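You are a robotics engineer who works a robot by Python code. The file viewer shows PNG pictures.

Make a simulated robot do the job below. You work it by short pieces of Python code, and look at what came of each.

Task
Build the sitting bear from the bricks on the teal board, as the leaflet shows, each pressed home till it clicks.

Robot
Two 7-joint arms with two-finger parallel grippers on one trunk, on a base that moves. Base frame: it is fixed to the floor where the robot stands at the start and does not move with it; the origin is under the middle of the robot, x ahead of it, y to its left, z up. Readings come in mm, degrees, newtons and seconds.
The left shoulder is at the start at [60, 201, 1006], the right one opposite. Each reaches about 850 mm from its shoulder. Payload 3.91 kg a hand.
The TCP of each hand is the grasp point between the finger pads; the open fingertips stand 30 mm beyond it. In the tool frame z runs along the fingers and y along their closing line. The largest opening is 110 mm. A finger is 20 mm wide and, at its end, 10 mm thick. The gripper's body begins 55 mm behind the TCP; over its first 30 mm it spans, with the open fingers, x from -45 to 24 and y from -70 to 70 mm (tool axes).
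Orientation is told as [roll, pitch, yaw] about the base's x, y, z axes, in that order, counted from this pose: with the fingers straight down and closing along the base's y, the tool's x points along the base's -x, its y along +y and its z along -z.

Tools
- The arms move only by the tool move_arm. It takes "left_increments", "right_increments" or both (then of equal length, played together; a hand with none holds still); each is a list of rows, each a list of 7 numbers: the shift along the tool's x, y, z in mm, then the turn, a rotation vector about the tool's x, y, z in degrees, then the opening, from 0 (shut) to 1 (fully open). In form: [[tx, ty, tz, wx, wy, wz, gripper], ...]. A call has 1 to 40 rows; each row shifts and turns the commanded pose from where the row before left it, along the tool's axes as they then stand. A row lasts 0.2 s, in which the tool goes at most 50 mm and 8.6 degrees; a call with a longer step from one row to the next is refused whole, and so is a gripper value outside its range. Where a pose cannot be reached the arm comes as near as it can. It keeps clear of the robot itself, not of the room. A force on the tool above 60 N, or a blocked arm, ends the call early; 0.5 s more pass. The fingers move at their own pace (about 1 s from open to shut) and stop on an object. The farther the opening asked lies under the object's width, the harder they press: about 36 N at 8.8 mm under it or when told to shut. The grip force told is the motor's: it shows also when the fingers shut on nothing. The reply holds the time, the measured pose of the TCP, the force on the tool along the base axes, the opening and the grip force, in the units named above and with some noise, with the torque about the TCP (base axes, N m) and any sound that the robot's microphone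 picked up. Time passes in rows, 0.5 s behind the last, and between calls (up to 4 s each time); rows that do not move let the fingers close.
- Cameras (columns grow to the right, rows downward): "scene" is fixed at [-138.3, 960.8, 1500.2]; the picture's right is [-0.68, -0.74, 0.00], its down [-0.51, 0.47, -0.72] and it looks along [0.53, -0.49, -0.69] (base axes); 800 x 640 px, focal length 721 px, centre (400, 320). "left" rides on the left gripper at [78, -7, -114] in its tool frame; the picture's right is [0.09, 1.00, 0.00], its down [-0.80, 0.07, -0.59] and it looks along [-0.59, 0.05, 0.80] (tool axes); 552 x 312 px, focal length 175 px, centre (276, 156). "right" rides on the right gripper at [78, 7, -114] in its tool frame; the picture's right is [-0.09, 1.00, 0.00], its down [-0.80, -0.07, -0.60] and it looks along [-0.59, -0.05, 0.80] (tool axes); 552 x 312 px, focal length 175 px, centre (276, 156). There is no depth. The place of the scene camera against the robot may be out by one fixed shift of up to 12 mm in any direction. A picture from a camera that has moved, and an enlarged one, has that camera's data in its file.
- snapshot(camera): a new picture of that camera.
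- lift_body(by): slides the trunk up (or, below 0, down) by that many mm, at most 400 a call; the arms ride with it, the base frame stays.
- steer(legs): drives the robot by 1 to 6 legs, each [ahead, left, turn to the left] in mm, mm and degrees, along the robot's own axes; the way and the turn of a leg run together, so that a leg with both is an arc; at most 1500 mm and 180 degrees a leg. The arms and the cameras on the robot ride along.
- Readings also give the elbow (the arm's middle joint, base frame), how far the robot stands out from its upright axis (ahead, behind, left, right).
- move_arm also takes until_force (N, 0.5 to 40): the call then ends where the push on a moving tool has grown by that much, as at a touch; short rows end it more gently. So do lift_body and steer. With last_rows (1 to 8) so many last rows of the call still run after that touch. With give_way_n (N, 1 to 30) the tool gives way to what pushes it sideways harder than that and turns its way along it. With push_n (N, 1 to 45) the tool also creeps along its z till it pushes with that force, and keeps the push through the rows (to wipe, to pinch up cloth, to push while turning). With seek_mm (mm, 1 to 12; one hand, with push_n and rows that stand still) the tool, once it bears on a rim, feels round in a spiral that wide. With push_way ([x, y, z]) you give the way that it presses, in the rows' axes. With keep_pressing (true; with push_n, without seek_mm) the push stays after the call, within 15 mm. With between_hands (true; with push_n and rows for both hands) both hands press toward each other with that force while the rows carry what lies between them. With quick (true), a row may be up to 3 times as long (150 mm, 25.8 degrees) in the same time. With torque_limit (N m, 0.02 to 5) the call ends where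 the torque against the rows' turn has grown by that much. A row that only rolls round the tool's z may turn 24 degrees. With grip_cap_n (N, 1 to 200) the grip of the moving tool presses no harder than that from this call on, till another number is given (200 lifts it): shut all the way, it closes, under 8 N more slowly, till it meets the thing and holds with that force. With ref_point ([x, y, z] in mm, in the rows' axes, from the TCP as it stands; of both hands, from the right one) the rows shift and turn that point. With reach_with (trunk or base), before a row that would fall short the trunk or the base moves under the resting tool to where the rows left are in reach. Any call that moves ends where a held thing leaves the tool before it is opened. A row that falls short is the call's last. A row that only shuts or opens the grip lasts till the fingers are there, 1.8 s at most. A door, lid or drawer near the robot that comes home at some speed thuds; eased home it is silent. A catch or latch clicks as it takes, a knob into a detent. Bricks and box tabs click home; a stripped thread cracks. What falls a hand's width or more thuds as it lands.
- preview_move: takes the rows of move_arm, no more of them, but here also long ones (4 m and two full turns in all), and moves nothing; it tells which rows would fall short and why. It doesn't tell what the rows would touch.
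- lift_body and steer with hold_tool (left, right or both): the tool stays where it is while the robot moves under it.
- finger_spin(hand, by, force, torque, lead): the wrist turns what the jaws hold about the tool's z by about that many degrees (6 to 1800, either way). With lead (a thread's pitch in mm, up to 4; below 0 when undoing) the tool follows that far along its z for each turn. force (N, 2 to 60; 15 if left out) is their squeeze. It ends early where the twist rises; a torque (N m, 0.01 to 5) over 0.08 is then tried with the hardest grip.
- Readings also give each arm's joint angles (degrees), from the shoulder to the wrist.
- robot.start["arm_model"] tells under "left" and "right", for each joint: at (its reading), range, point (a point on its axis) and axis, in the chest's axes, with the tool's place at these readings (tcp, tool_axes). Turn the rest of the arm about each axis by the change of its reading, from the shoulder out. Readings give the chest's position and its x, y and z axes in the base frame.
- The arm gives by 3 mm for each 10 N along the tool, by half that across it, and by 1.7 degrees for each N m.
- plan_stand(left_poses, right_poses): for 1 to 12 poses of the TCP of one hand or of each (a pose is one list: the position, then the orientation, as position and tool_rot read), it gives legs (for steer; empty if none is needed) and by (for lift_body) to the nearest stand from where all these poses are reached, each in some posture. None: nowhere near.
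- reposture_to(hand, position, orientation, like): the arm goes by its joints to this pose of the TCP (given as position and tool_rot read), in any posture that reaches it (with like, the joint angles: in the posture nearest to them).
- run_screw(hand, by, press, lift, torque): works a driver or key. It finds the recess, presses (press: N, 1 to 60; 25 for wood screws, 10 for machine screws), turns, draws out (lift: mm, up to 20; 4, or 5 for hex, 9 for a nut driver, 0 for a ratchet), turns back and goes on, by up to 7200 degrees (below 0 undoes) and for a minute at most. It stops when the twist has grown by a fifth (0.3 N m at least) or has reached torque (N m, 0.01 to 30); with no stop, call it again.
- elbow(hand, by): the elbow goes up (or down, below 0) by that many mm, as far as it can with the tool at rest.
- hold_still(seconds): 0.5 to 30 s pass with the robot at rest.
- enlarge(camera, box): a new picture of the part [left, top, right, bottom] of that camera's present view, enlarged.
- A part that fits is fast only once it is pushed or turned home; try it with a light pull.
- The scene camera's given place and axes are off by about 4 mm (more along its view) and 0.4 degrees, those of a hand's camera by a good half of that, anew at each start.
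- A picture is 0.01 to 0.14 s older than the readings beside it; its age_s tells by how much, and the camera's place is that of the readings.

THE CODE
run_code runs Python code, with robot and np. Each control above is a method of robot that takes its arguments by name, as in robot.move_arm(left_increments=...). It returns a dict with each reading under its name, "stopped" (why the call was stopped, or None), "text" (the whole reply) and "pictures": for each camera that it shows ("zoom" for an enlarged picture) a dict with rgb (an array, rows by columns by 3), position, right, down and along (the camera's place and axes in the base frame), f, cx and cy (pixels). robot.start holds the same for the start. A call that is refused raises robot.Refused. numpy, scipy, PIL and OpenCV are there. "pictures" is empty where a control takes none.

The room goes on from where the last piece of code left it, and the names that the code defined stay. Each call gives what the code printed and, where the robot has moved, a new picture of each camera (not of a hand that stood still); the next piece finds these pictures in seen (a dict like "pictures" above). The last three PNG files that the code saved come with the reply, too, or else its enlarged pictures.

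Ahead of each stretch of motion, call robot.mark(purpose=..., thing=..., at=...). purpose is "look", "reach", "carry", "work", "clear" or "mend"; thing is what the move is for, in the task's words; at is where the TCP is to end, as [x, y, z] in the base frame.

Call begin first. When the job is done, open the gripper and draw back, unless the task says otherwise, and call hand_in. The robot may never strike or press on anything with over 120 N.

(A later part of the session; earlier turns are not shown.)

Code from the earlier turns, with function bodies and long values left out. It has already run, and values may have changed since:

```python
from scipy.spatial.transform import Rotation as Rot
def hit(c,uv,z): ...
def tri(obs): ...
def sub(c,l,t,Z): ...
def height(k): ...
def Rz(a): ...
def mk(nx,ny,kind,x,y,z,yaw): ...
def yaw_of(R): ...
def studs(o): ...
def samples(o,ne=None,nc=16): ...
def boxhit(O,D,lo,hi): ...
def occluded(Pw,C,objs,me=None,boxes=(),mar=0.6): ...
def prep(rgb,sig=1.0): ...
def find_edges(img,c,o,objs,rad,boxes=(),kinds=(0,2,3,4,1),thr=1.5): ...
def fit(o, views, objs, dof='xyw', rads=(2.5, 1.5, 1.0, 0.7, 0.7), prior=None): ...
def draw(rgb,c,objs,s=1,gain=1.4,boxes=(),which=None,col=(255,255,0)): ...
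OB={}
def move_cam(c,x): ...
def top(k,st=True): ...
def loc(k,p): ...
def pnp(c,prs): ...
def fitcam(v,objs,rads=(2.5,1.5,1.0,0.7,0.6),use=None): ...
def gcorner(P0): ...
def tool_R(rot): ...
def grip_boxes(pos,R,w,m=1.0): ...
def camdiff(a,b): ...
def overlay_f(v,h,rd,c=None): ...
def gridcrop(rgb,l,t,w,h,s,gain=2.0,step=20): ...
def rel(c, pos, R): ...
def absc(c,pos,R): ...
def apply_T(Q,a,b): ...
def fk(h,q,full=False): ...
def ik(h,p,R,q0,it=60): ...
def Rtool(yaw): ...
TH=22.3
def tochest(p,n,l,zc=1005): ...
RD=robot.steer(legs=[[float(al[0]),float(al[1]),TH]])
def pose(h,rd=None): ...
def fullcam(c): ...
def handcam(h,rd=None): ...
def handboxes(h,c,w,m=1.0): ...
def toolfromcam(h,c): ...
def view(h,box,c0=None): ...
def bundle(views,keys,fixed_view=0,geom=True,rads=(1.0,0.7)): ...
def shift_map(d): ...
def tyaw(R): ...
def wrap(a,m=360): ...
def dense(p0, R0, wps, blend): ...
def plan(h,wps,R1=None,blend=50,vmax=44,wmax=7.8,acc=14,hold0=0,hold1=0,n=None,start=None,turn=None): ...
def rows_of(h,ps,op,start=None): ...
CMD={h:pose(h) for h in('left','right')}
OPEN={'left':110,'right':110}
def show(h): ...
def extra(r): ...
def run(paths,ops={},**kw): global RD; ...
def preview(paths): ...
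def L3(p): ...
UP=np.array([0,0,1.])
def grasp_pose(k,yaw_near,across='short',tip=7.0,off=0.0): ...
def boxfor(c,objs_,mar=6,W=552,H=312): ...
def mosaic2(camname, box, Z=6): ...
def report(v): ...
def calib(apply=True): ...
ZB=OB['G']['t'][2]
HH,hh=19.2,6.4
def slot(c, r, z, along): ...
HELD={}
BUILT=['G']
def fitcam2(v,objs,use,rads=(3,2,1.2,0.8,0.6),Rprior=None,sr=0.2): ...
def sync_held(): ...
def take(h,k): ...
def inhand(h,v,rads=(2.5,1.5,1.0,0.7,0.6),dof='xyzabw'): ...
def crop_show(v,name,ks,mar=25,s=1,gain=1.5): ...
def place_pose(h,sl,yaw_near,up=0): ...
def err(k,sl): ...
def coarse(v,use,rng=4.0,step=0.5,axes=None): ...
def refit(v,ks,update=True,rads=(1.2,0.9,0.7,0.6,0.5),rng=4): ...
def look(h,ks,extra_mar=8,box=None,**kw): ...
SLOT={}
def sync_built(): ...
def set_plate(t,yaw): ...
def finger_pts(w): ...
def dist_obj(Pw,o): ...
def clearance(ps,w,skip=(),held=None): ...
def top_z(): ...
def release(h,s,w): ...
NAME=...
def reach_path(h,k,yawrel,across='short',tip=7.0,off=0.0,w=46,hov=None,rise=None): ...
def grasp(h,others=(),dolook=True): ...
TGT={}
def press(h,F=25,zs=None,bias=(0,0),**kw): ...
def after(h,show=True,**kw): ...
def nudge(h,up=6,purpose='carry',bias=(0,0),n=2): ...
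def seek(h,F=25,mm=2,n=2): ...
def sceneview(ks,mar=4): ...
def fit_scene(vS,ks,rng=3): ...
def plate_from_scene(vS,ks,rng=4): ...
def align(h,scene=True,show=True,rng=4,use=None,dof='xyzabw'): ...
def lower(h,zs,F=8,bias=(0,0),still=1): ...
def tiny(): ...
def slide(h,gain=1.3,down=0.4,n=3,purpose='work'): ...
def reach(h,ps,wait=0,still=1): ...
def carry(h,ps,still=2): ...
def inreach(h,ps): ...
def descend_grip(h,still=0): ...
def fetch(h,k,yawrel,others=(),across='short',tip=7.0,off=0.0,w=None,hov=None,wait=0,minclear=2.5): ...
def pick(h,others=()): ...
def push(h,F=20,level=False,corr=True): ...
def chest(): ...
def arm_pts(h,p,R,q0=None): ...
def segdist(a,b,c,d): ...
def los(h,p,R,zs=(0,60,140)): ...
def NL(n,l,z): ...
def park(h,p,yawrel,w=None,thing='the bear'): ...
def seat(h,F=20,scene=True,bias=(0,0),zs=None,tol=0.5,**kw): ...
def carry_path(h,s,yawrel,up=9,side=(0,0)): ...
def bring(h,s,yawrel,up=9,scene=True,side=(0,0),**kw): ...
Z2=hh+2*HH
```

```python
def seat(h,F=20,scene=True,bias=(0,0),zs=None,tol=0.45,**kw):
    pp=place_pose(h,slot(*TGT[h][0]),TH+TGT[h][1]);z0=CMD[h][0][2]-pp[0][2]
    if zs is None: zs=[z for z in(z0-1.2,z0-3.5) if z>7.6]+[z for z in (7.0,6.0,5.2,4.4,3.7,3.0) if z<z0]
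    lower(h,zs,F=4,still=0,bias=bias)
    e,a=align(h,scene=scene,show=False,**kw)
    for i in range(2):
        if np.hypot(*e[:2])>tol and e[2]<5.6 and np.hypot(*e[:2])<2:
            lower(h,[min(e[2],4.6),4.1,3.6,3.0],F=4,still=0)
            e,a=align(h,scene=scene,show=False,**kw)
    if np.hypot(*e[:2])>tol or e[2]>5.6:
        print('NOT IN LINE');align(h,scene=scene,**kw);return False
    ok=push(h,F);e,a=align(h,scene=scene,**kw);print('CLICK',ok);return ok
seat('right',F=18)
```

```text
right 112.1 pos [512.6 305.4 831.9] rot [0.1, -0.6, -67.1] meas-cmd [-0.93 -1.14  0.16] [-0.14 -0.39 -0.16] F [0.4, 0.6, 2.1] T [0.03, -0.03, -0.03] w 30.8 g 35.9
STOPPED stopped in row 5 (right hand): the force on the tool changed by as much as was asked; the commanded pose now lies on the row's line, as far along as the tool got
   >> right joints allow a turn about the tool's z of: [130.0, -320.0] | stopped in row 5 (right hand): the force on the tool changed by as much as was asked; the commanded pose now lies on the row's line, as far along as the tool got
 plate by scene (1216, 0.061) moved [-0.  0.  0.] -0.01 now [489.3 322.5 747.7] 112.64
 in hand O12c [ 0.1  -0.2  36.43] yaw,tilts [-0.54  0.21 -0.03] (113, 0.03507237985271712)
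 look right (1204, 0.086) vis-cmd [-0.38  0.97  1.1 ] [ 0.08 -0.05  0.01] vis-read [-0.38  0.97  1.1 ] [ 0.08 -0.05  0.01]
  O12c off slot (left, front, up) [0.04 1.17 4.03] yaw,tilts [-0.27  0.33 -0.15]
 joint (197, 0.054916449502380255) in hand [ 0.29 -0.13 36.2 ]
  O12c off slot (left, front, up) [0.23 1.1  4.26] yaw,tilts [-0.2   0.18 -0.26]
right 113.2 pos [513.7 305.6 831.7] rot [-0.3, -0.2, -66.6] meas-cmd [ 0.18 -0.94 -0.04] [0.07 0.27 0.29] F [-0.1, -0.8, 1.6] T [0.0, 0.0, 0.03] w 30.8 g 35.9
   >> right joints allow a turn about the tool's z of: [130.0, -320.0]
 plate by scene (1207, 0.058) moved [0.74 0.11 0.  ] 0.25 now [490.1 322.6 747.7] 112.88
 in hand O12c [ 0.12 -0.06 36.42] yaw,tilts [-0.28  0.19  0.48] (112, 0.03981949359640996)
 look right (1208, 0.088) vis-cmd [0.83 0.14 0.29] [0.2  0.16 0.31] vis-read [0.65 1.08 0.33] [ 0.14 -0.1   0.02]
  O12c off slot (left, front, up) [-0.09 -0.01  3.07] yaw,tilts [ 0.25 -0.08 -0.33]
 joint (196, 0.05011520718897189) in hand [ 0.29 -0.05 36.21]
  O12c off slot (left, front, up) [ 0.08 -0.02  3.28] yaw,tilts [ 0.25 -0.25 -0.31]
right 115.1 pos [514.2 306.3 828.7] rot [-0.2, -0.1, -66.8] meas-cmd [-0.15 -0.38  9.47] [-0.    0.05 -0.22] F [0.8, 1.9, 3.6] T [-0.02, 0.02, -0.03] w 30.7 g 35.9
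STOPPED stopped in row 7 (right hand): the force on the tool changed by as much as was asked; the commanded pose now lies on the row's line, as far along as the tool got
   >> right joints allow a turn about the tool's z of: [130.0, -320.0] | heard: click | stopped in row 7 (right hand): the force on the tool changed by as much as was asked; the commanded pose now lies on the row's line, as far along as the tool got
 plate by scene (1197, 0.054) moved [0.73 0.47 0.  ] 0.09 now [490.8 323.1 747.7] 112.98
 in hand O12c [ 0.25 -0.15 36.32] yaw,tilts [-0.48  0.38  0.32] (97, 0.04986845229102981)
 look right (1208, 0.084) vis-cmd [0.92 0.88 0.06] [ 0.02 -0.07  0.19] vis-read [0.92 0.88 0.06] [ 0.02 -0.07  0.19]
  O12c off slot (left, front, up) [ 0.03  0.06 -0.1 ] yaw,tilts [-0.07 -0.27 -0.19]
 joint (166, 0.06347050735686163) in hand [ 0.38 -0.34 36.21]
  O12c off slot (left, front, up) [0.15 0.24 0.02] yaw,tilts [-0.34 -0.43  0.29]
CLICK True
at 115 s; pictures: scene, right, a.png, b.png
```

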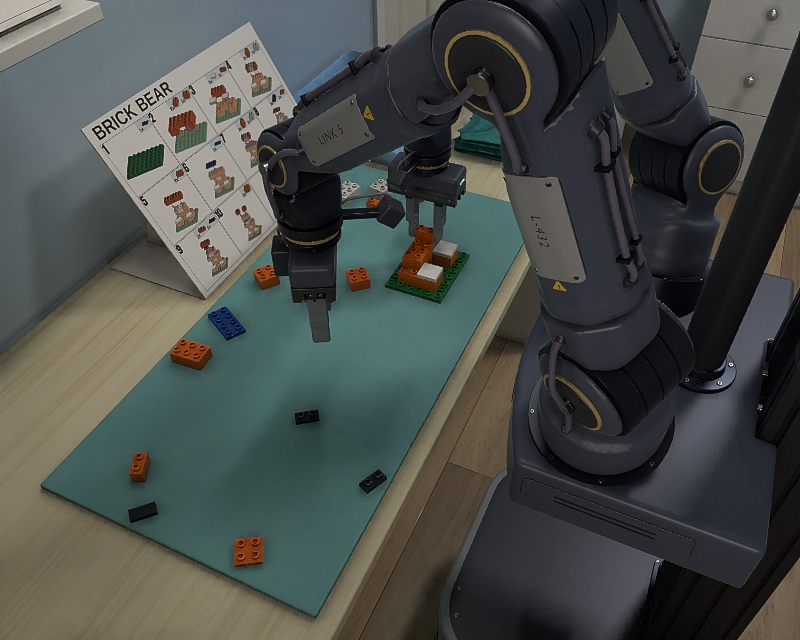

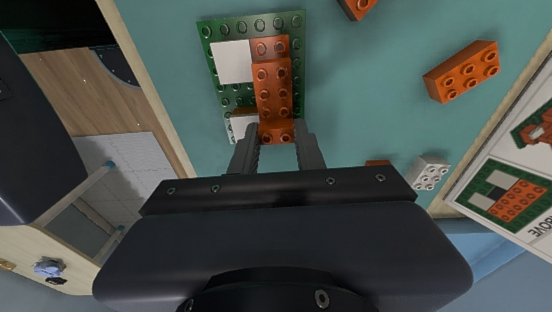

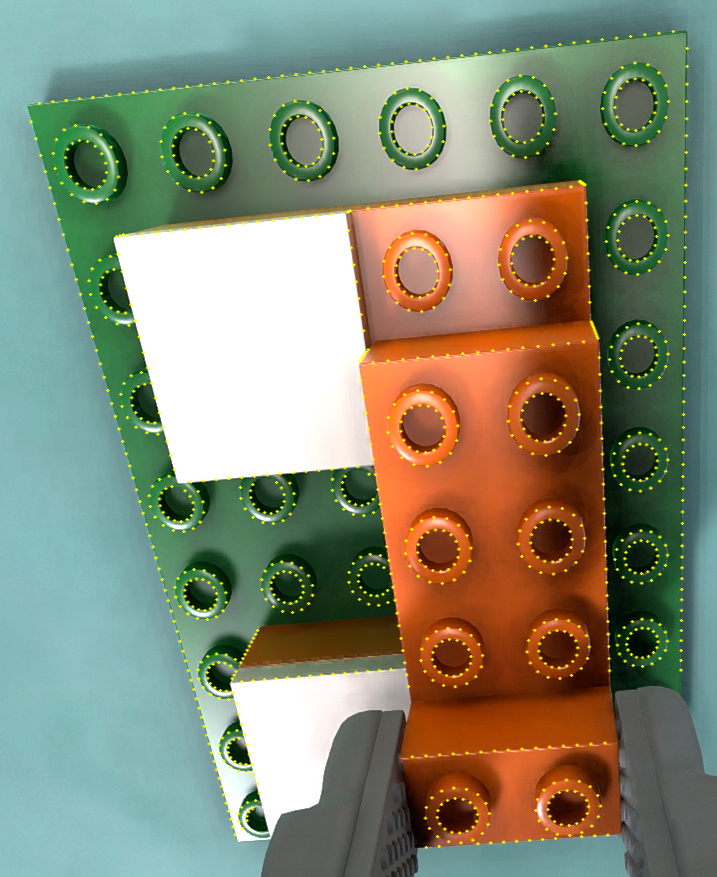

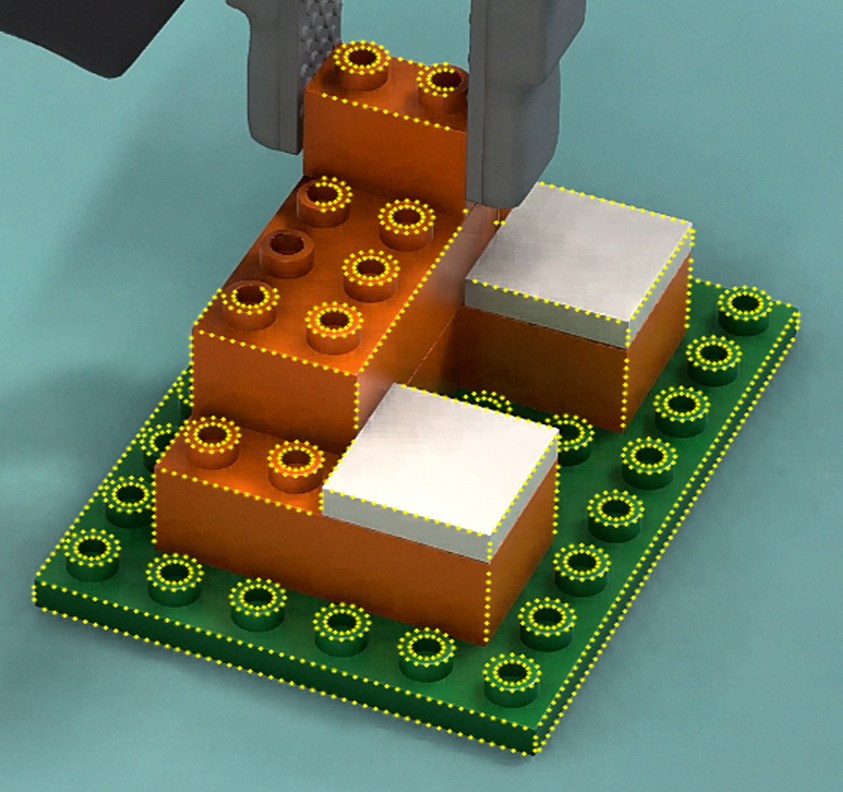

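```python
def final_pose(h,tilt_tol=0.7):
    s,yr=TGT[h];sl=slot(*s);p,R=place_pose(h,sl,TH+yr);Rc=CMD[h][1]
    rv=np.degrees(Rot.from_matrix(R@Rc.T).as_rotvec())
    if np.hypot(*rv[:2])<tilt_tol:
        R=Rz(rv[2] if abs(rv[2])>0.25 else 0)@Rc;p=sl[0]-R@HELD[h][1]
    return p,R
def lower(h,zs,F=8,bias=(0,0),still=1):
    pp=final_pose(h);b=OB['G']['R']@[bias[0],bias[1],0]
    robot.mark(purpose='carry',thing=NAME[HELD[h][0]],at=L3(pp[0]+UP*zs[-1]))
    run({h:[(pp[0]+b+UP*z,pp[1]) for z in list(zs)+[zs[-1]]*still]},until_force=F)
    if RD['stopped']: CMD[h]=pose(h)
def push(h,F=20,corr=True):
    pp=final_pose(h);p,R=CMD[h];z0=p[2]-pp[0][2]
    zs=[];z=z0
    while z>-0.3*F-3.5:
        z-=0.8 if z>2.6 else 2.0;zs.append(z)
    xy=pp[0][:2] if (corr and z0>3.8) else p[:2]
    robot.mark(purpose='work',thing='press the '+NAME[HELD[h][0]]+' home',at=L3(pp[0]))
    run({h:[(np.r_[xy,pp[0][2]+z],R) for z in zs]},until_force=F)
    CMD[h]=pose(h);return 'click' in RD['text']
release('right',TGT['right'][0],44)
for yr in(-101,-11): print(yr,clearance([grasp_pose('W22',TH+yr)],44,('W22',)))
for k in('O12a','O12b'):
    for ac in('long','short'): g=grasp_pose(k,TH-90,ac);print(k,ac,tyaw(g[1])-TH,clearance([g],44 if ac=='long' else 28,(k,'W22')))
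g=grasp_pose('W23',TH-90,'long');print('W23',tyaw(g[1])-TH,clearance([g],60,('W23','W22')))
```

```text
right 115.9 pos [513.8 304.1 828.8] rot [-0.3, -0.1, -66.8] meas-cmd [-1.32 -3.08  0.04] [-0.06  0.16 -0.19] F [-1.1, -0.1, 0.4] T [-0.02, -0.01, 0.0] w 43.9 g 0.0
   >> right joints allow a turn about the tool's z of: [130.0, -320.0]
-101 (13.3, 'W23', 0)
-11 (10.1, 'O12a', 0)
O12a long -90.99680983317612 (17.2, 'W23', 0)
O12a short -0.9968098331760942 (40.1, 'W23', 0)
O12b long -122.87043343156182 (58.7, 'O12a', 0)
O12b short -32.87043343156182 (37.6, 'O12a', 0)
W23 -7.365914411435941 (46.8, 'O12a', 0)
at 116 s; pictures: scene, right
```

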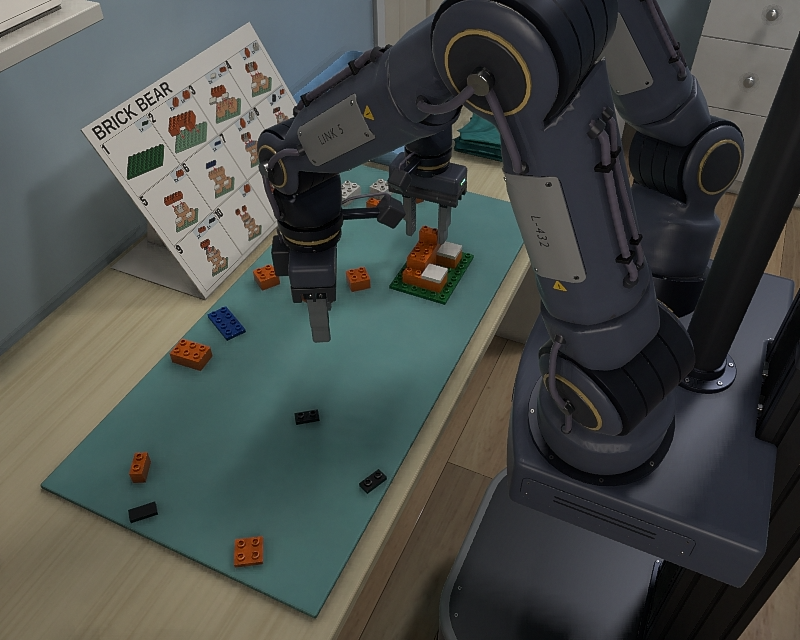

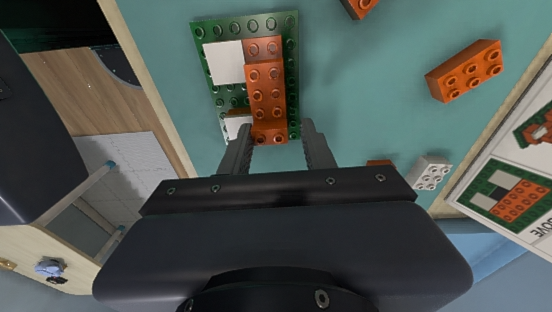

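```python
print(RD['text'])
vS=sceneview(BUILT,10);plate_from_scene(vS,BUILT,rng=10);plate_from_scene(vS,BUILT,rng=2)
v=look('right',BUILT,rng=4);crop_show(v,'a.png',BUILT,8,1);crop_show(vS,'b.png',BUILT,8,1.5)
print(clearance([CMD['right']],44))
```

```text
time_s: 115.9
left_position: [379.6, 612.2, 927.4]
left_tool_rot: [0.1, 0.1, 50.6]
left_wrist_force: [-0.4, -0.4, -0.4]
left_mean force: [0.26, 0.16, -0.13]
left_wrist_torque: [0.0, 0.01, 0.04]
left_width: 44.0
left_gripper_force: 0.1
left_joint angles: [-24.6, 20.1, -16.4, 112.6, -17.8, 52.8, 48.4]
left_elbow: [134.1, 600.2, 1319.8]
right_position: [513.8, 304.1, 828.8]
right_tool_rot: [-0.3, -0.1, -66.8]
right_wrist_force: [-1.1, -0.1, 0.4]
right_mean force: [0.36, 0.04, 1.99]
right_wrist_torque: [-0.02, -0.01, 0.0]
right_width: 43.9
right_gripper_force: 0.0
right_joint angles: [-49.3, 49.0, -53.7, 115.3, 29.7, 37.2, 70.9]
right_elbow: [326.5, 293.4, 1287.8]
right joints allow a turn about the tool's z of: [130.0, -320.0]
trunk travel left (down, up): [-453.0, 137.0]
robot x, y, heading: [82.4, 291.4, 22.7]
stands out: [462.0, 287.0, 327.0, 298.0]
chest position: [81.8, 295.1, 1008.2]
chest axes: [[0.9234, 0.3838, -0.0017], [-0.3838, 0.9234, -0.0004], [0.0014, 0.001, 1.0]]
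 plate by scene (1257, 0.057) moved [-6.56 -3.41  0.  ] 0.17 now [484.2 319.7 747.7] 113.14
 plate by scene (1332, 0.058) moved [-0.01  0.    0.  ] -0.0 now [484.2 319.7 747.7] 113.14
 look right (1342, 0.082) vis-cmd [-0.99 -1.14 -0.47] [-0.03  0.13 -0.04] vis-read [ 0.33  1.94 -0.5 ] [ 0.03 -0.03  0.15]
(-0.1, 'O12c', 0)
at 116 s; pictures: a.png, b.png
```

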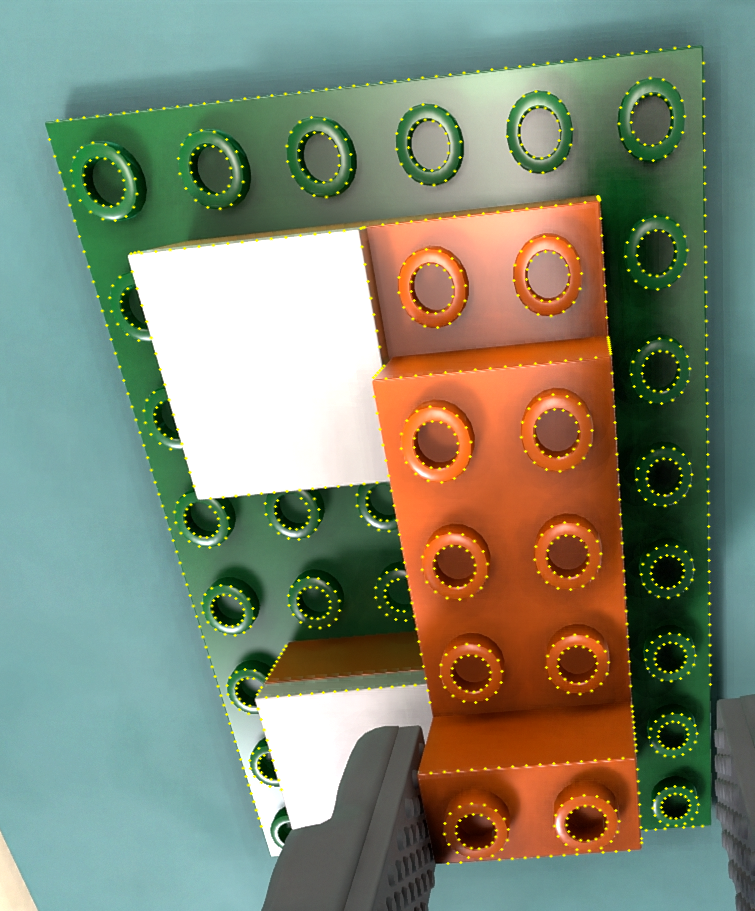

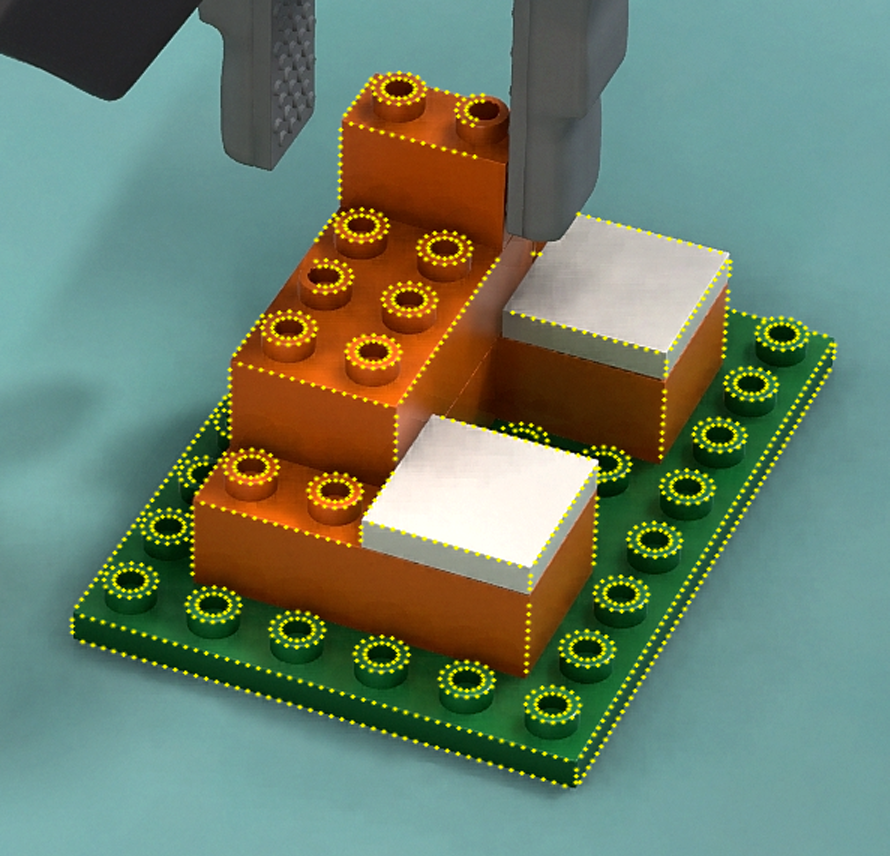

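```python
p,R=CMD['right'];fr=OB['G']['R'][:,1]
ps=[(p+UP*z+fr*f,R) for z,f in((1,0.4),(2.5,1.0),(5,1.8),(9,2.5),(14,2.5),(19,2.5),(22,2.5))]
robot.mark(purpose='clear',thing='orange 1x2 brick',at=L3(ps[-1][0]))
run({'right':ps})
vS=sceneview(BUILT,10);plate_from_scene(vS,BUILT,rng=6);crop_show(vS,'b.png',BUILT,8,1.5)
```

```text
right 117.7 pos [512.  304.7 849.5] rot [-0.3, -0.2, -66.6] meas-cmd [ 0.17 -0.36 -0.8 ] [-0.12 -0.01  0.05] F [0.2, 0.4, 0.4] T [0.0, -0.01, -0.04] w 43.9 g 0.0
   >> right joints allow a turn about the tool's z of: [130.0, -320.0]
 plate by scene (1379, 0.057) moved [0.04 0.02 0.  ] 0.01 now [484.3 319.7 747.7] 113.15
at 118 s; pictures: scene, right, b.png
```

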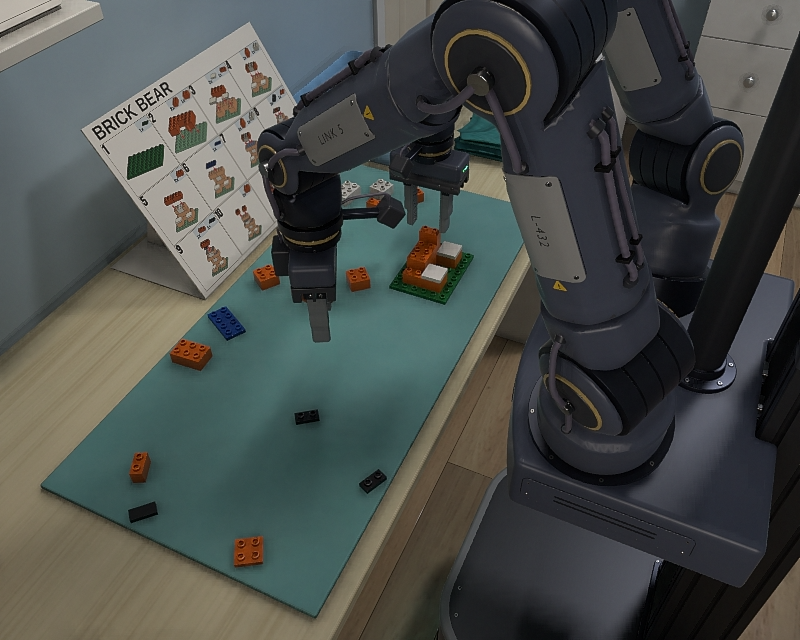

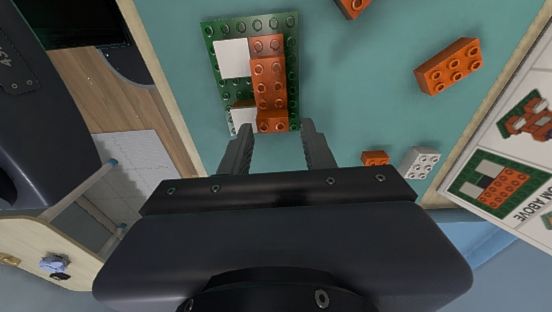

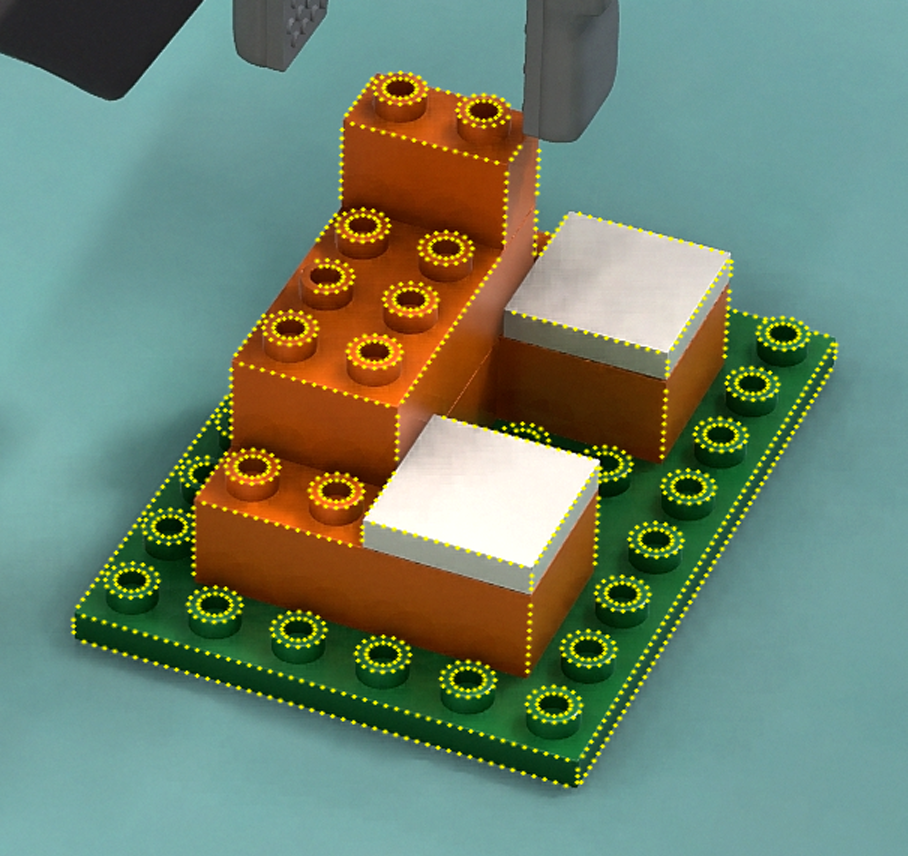

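```python
def release(h,s=None,w=44,check=True):
    s=s or TGT[h][0];k=HELD.pop(h)[0];SLOT[k]=s;BUILT.append(k);sync_built()
    p,R=CMD[h];up=float(np.clip(0.3*RD[h+'_wrist_force'][2],0,1.5))+0.3
    robot.mark(purpose='clear',thing=NAME[k],at=L3(p+UP*up))
    run({h:[(p+UP*up,R)]*2},{h:[OPEN[h],w]})
    if check:
        vS=sceneview(BUILT,8);plate_from_scene(vS,BUILT,rng=8);crop_show(vS,'b.png',BUILT,8,1.2)
        c=clearance([CMD[h]],w);print(' finger clearance',c);assert c[0]>2.0
fetch('right','W22',-101,['O12a','W23'])
e=bring('right',(3.5,3.5,Z2,'u'),-90,up=10.5,side=(5,0))
```

```text
W22 yawrel -100.6 rows 9 path clear (12.1, 'W22', 8) grasp clear (13.3, 'W23', 0)
 preview: every row is in reach
right 119.9 pos [709.8 229.6 808.3] rot [0.0, 0.1, -78.3] meas-cmd [-0.72 -0.72 -0.54] [0.1  0.02 0.04] F [-0.1, -0.5, -0.7] T [0.02, 0.0, 0.01] w 43.9 g 0.1
   >> right joints allow a turn about the tool's z of: [120.0, -290.0]
 look right (710, 0.043) vis-cmd [-0.12  0.41 -0.36] [ 0.08 -0.05 -0.04] vis-read [0.61 1.13 0.18] [-0.01 -0.07 -0.08]
right 121.6 pos [710.6 229.7 784.8] rot [-0.4, -0.3, -78.4] meas-cmd [ 0.08 -0.62  0.06] [-0.37  0.33 -0.06] F [0.4, -0.4, 0.2] T [0.01, -0.04, -0.02] w 30.3 g 36.0
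   >> right joints allow a turn about the tool's z of: [120.0, -290.0]
W22 yawrel -89.1 rows 10 path clear [34.9, 17.5, 13.8, 5.2, 5.2] (14.3, 'W23', 0) fingers at home (3.7, 'O24a', 0) open (7.9, 'O12c', 0)
 preview: every row is in reach
right 124.4 pos [498.  330.1 839.3] rot [-0.1, -0.3, -67.1] meas-cmd [ 0.99 -0.49 -0.74] [-0.32 -0.03 -0.25] F [-0.5, -0.1, 0.0] T [-0.03, 0.0, -0.02] w 30.3 g 36.2
   >> right joints allow a turn about the tool's z of: [120.0, -320.0]
 plate by scene (1161, 0.059) moved [ 0.01 -0.01  0.  ] 0.0 now [484.3 319.7 747.7] 113.15
 in hand W22 [ 0.63  0.08 36.91] yaw,tilts [-0.19  0.07  0.45] (196, 0.038281894835513405)
 look right (1002, 0.081) vis-cmd [ 1.16  0.48 -0.56] [-0.22 -0.07 -0.29] vis-read [0.17 0.97 0.18] [ 0.1  -0.05 -0.04]
  W22 off slot (left, front, up) [ 5.48 -1.32 10.02] yaw,tilts [-0.47  0.16 -0.43]
 joint (317, 0.046396782771015) in hand [ 0.56  0.   37.07]
  W22 off slot (left, front, up) [ 5.4  -1.24  9.87] yaw,tilts [-0.6   0.17 -0.23]
at 124 s; pictures: scene, right, c.png, a.png, b.png
```

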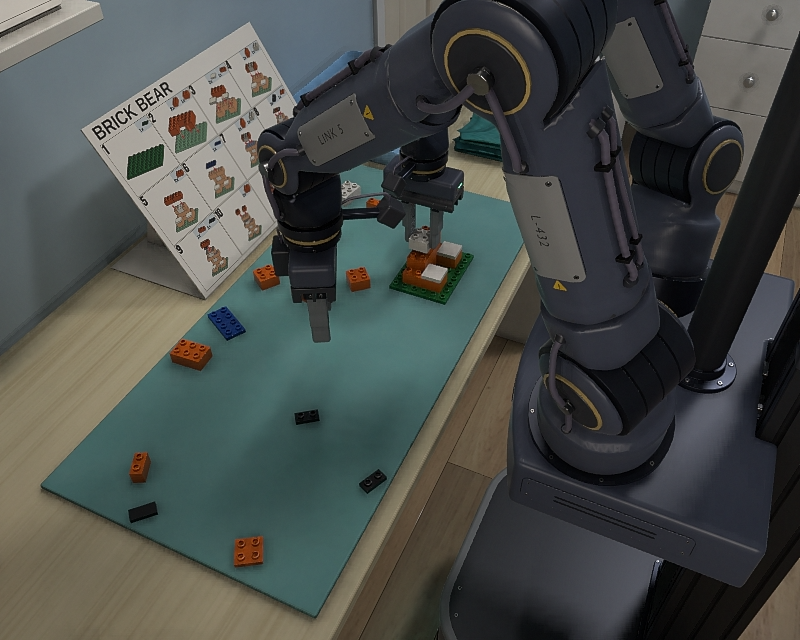

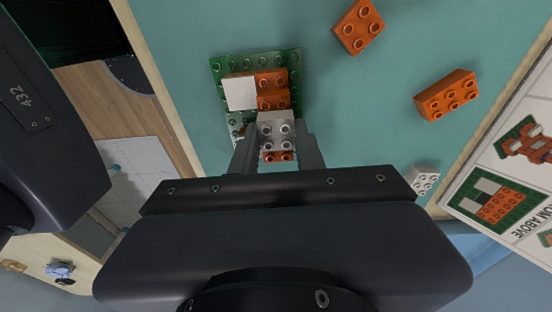

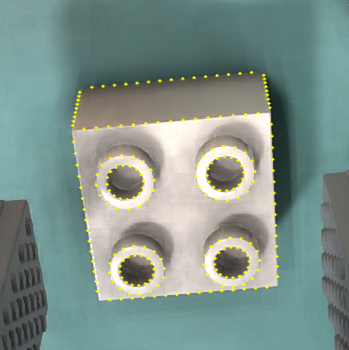

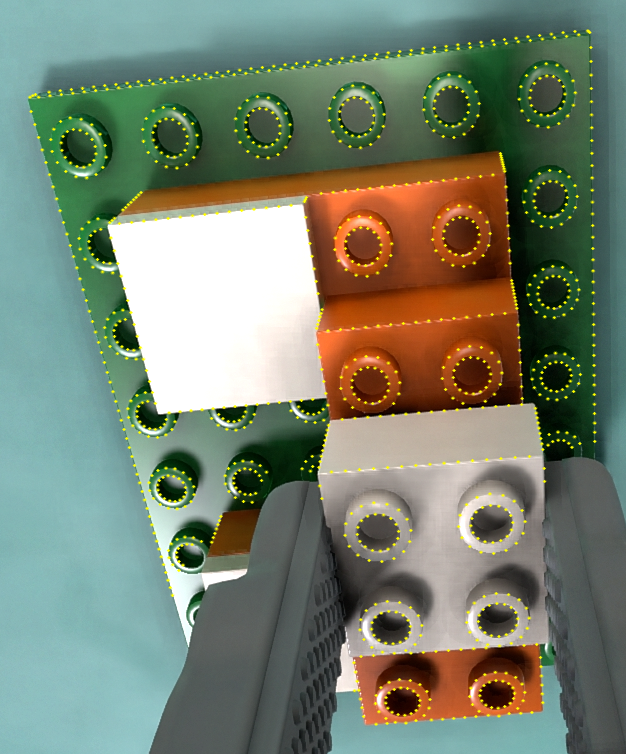

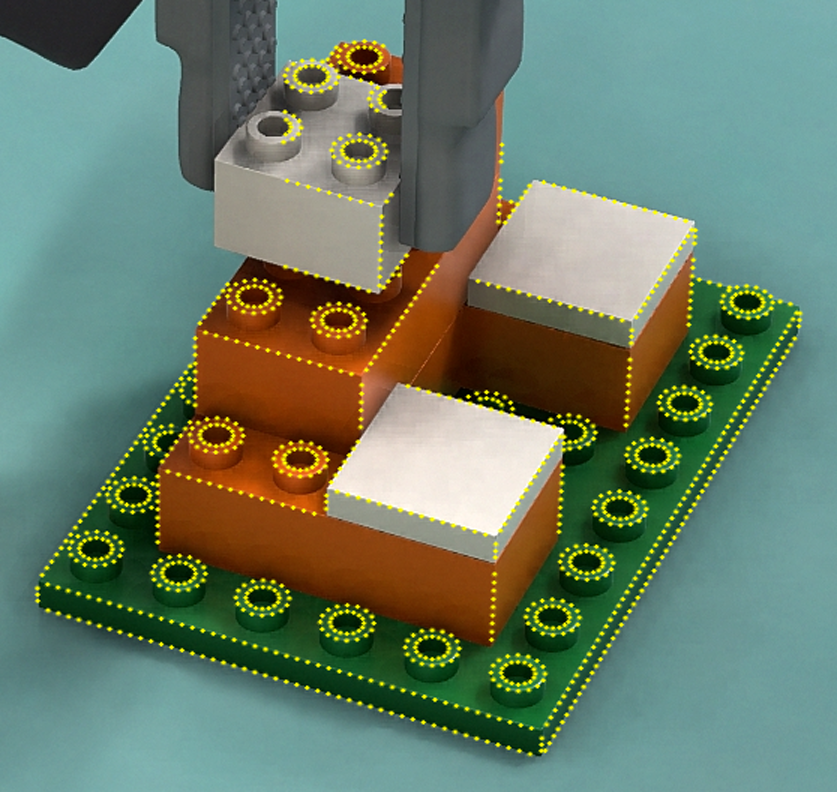

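```python
def lower(h,zs,F=8,bias=(0,0),still=1):
    pp=final_pose(h);b=OB['G']['R']@[bias[0],bias[1],0];d=np.r_[(CMD[h][0]-pp[0]-b)[:2],0];m=int(np.ceil(np.linalg.norm(d)/3.2))
    zs=list(zs)
    if m>1: zs=list(np.linspace(CMD[h][0][2]-pp[0][2],zs[0],m+1)[1:-1])+zs
    robot.mark(purpose='carry',thing=NAME[HELD[h][0]],at=L3(pp[0]+UP*zs[-1]))
    run({h:[(pp[0]+b+UP*z+d*max(0,1-(i+1)/max(m,1)),pp[1]) for i,z in enumerate(zs+[zs[-1]]*still)]},until_force=F)
    if RD['stopped']: CMD[h]=pose(h)
seat('right',F=20,zs=[7.4,6.3,5.3,4.4,3.7,3.0])
```

```text
right 126.0 pos [498.5 323.7 834.2] rot [-0.2, -0.5, -66.4] meas-cmd [-0.66 -1.92  1.6 ] [-0.32  0.06  0.14] F [0.1, -0.1, 0.0] T [-0.03, 0.02, -0.01] w 30.3 g 35.6
   >> right joints allow a turn about the tool's z of: [130.0, -320.0]
 plate by scene (1156, 0.059) moved [ 0.14 -0.53  0.  ] -0.0 now [484.4 319.2 747.7] 113.15
 in hand W22 [ 0.66  0.08 36.84] yaw,tilts [-0.17 -0.01  0.42] (197, 0.035898528200846186)
 look right (1037, 0.082) vis-cmd [-0.12 -0.93  1.78] [-0.12  0.06  0.19] vis-read [0.53 0.99 0.19] [ 0.2  -0.    0.06]
  W22 off slot (left, front, up) [-0.22  0.39  5.  ] yaw,tilts [ 0.34  0.33 -0.31]
 joint (339, 0.04622845113320211) in hand [ 0.53 -0.01 37.09]
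  W22 off slot (left, front, up) [-0.35  0.47  4.76] yaw,tilts [ 0.2   0.34 -0.13]
right 127.6 pos [501.1 325.2 833.1] rot [-0.2, -0.5, -66.4] meas-cmd [1.77 0.   0.47] [-0.2   0.   -0.06] F [-0.4, 0.4, -0.6] T [-0.01, 0.0, 0.0] w 30.3 g 36.1
STOPPED stopped in row 4 (right hand): the force on the tool changed by as much as was asked; the commanded pose now lies on the row's line, as far along as the tool got
   >> right joints allow a turn about the tool's z of: [130.0, -320.0] | stopped in row 4 (right hand): the force on the tool changed by as much as was asked; the commanded pose now lies on the row's line, as far along as the tool got
 plate by scene (1168, 0.056) moved [0.43 0.84 0.  ] 0.29 now [484.8 320.  747.7] 113.44
 in hand W22 [ 0.63  0.06 36.89] yaw,tilts [-0.16 -0.02  0.37] (196, 0.04079272929381457)
 look right (1029, 0.079) vis-cmd [-1.38  0.97 -0.24] [ 0.14 -0.01  0.04] vis-read [-1.38  0.97 -0.24] [ 0.14 -0.01  0.04]
  W22 off slot (left, front, up) [ 0.11 -0.07  3.43] yaw,tilts [ 0.03  0.39 -0.24]
 joint (333, 0.04854700700839372) in hand [ 0.51 -0.   37.12]
  W22 off slot (left, front, up) [-0.01 -0.01  3.2 ] yaw,tilts [-0.05  0.4  -0.12]
right 129.5 pos [499.3 325.2 830.9] rot [-0.2, -0.3, -66.3] meas-cmd [-0.42 -0.97 10.84] [0.04 0.09 0.06] F [0.9, 0.4, 1.1] T [0.06, 0.05, -0.02] w 30.3 g 35.8
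STOPPED stopped in row 7 (right hand): the force on the tool changed by as much as was asked; the commanded pose now lies on the row's line, as far along as the tool got
   >> right joints allow a turn about the tool's z of: [130.0, -320.0] | heard: click | stopped in row 7 (right hand): the force on the tool changed by as much as was asked; the commanded pose now lies on the row's line, as far along as the tool got
 plate by scene (1155, 0.061) moved [0.14 0.31 0.  ] 0.02 now [485.  320.3 747.7] 113.47
 in hand W22 [ 0.61  0.06 36.91] yaw,tilts [-0.2  -0.03  0.38] (197, 0.034987141733394865)
 look right (1018, 0.078) vis-cmd [ 0.57  1.19 -1.19] [ 0.09 -0.06 -0.01] vis-read [ 0.57  1.19 -1.19] [ 0.09 -0.06 -0.01]
  W22 off slot (left, front, up) [ 0.09 -0.06  0.26] yaw,tilts [ 0.03  0.27 -0.28]
 joint (285, 0.05305277791355936) in hand [ 0.49 -0.   37.12]
  W22 off slot (left, front, up) [-0.04  0.01  0.05] yaw,tilts [-0.02  0.31 -0.13]
CLICK True
at 130 s; pictures: scene, right, a.png, b.png
```

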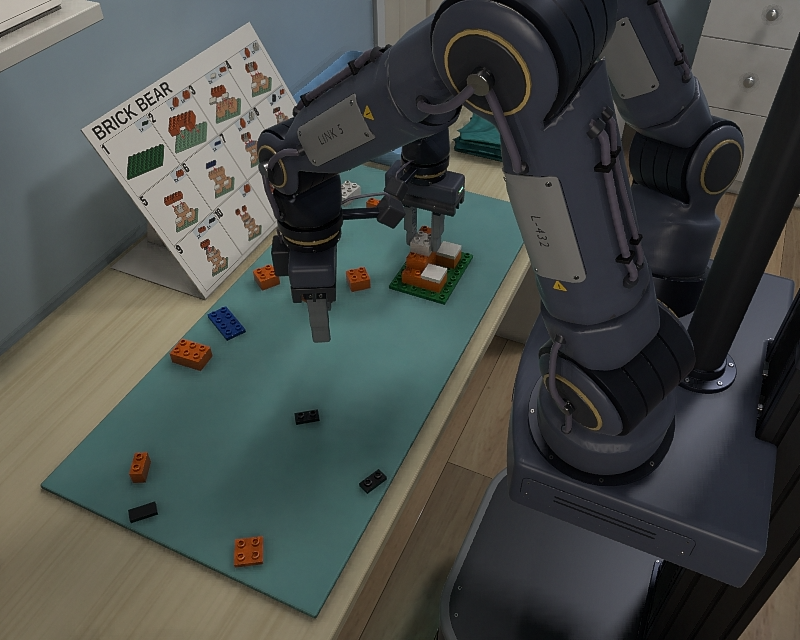

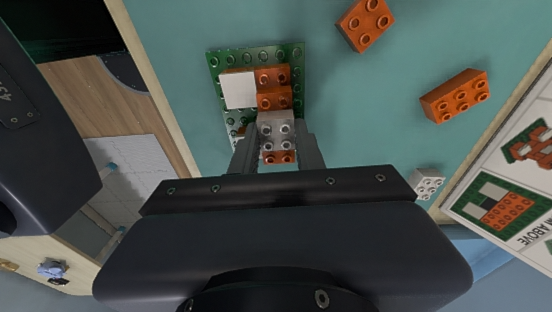

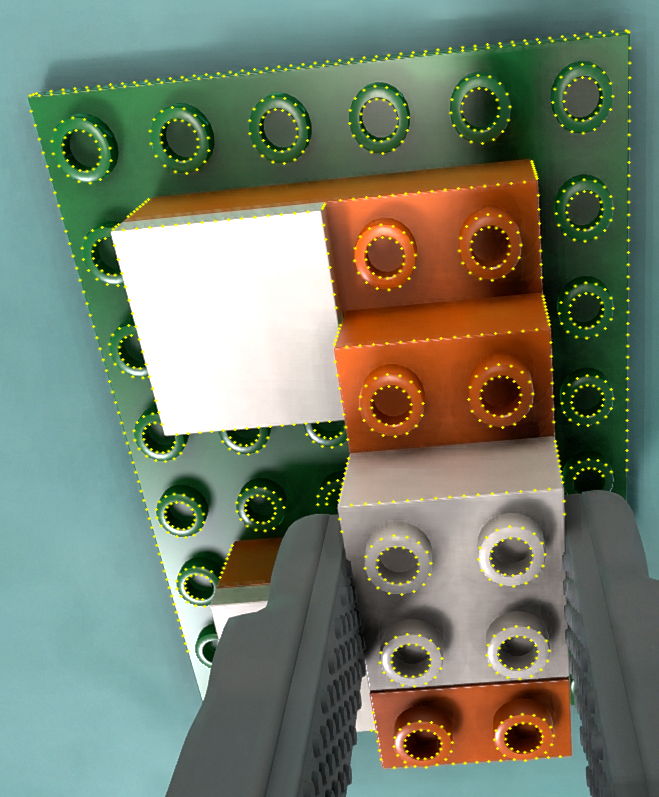

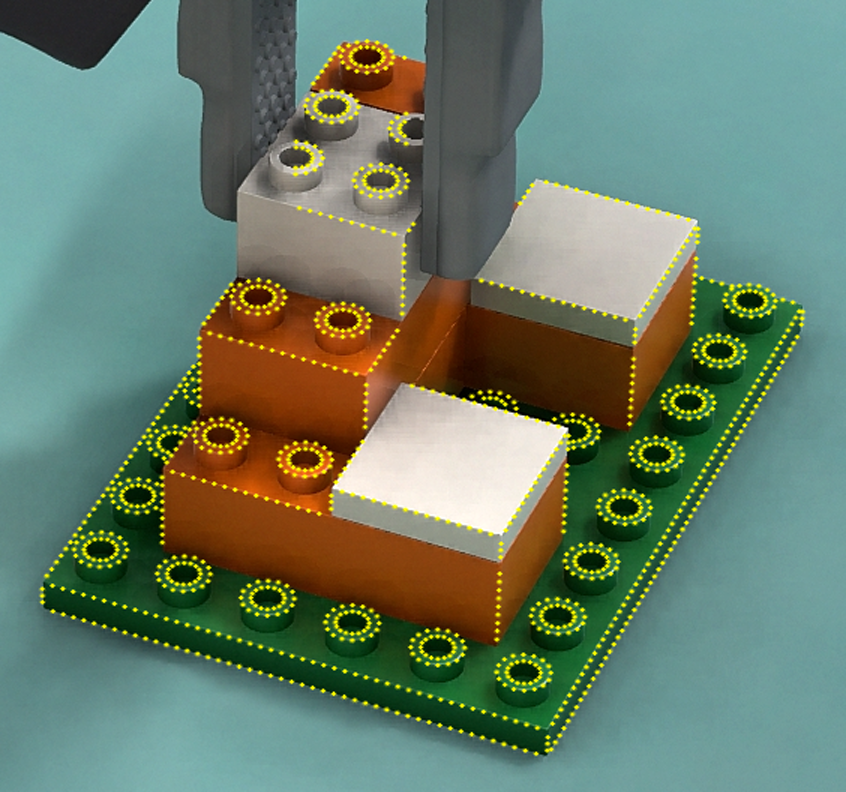

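```python
release('right')
fetch('right','O12b',-123,['O12a'],across='long',off=4.0)
e=bring('right',(2,3.5,Z2,'v'),-90,up=10.5,side=(5,0))
```

```text
right 130.4 pos [498.8 323.4 830.1] rot [-0.3, -0.3, -66.4] meas-cmd [-1.07 -2.99 -0.24] [-0.13  0.16 -0.09] F [0.4, -0.2, 0.0] T [-0.01, 0.02, 0.02] w 44.5 g 0.1
   >> right joints allow a turn about the tool's z of: [130.0, -320.0]
 plate by scene (1308, 0.059) moved [-1.68 -0.63  0.  ] -0.02 now [483.3 319.7 747.7] 113.45
 finger clearance (4.1, 'W22', 0)
O12b yawrel -122.9 rows 10 path clear (4.2, 'W22', 0) grasp clear (55.0, 'O12a', 0)
 preview: every row is in reach
right 133.0 pos [658.5 196.7 807. ] rot [-0.2, 0.0, -100.7] meas-cmd [ 0.15 -1.16 -1.84] [ 0.04  0.2  -0.13] F [-0.2, 0.5, 0.0] T [0.01, 0.01, -0.01] w 44.5 g 0.1
   >> right joints allow a turn about the tool's z of: [110.0, -320.0]
 look right (247, 0.061) vis-cmd [-0.02 -1.24 -1.93] [-0.01  0.27 -0.14] vis-read [-0.17 -0.08 -0.09] [-0.05  0.08 -0.01]
right 134.7 pos [659.  195.9 785. ] rot [0.4, 0.0, -100.6] meas-cmd [ 0.65 -1.96  0.26] [-0.07 -0.39 -0.03] F [-0.3, 0.4, 1.0] T [0.04, 0.0, 0.01] w 30.4 g 36.6
   >> right joints allow a turn about the tool's z of: [110.0, -320.0]
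O12b yawrel -88.9 rows 10 path clear [22.1, 17.7, 13.5, 5.2, 5.2] (22.1, 'O12c', 5) fingers at home (2.0, 'W22', 0) open (5.6, 'W22', 0)
 preview: every row is in reach
right 137.2 pos [483.3 355.9 840.3] rot [0.0, -0.1, -66.5] meas-cmd [-1.55 -0.44  0.26] [-0.09 -0.04  0.05] F [0.2, -0.3, 0.1] T [0.0, 0.0, 0.02] w 30.4 g 35.7
   >> right joints allow a turn about the tool's z of: [120.0, -330.0]
 plate by scene (1118, 0.063) moved [ 0.01 -0.01  0.  ] 0.0 now [483.3 319.7 747.7] 113.45
 in hand O12b [-2.99  2.29 35.88] yaw,tilts [ 3.42 -0.5   5.4 ] (110, 0.10700329627558254)
 look right (752, 0.067) vis-cmd [-1.47  0.88  0.47] [-0.12 -0.07  0.07] vis-read [0.08 1.32 0.21] [-0.03 -0.03  0.02]
  O12b off slot (left, front, up) [ 7.33 -1.3  12.1 ] yaw,tilts [ 3.5   0.63 -5.42]
 joint (149, 0.07072587587117901) in hand [-4.05  0.02 38.29]
  O12b off slot (left, front, up) [6.26 0.96 9.7 ] yaw,tilts [ 0.5   0.03 -0.05]
at 137 s; pictures: scene, right, c.png, a.png, b.png
```

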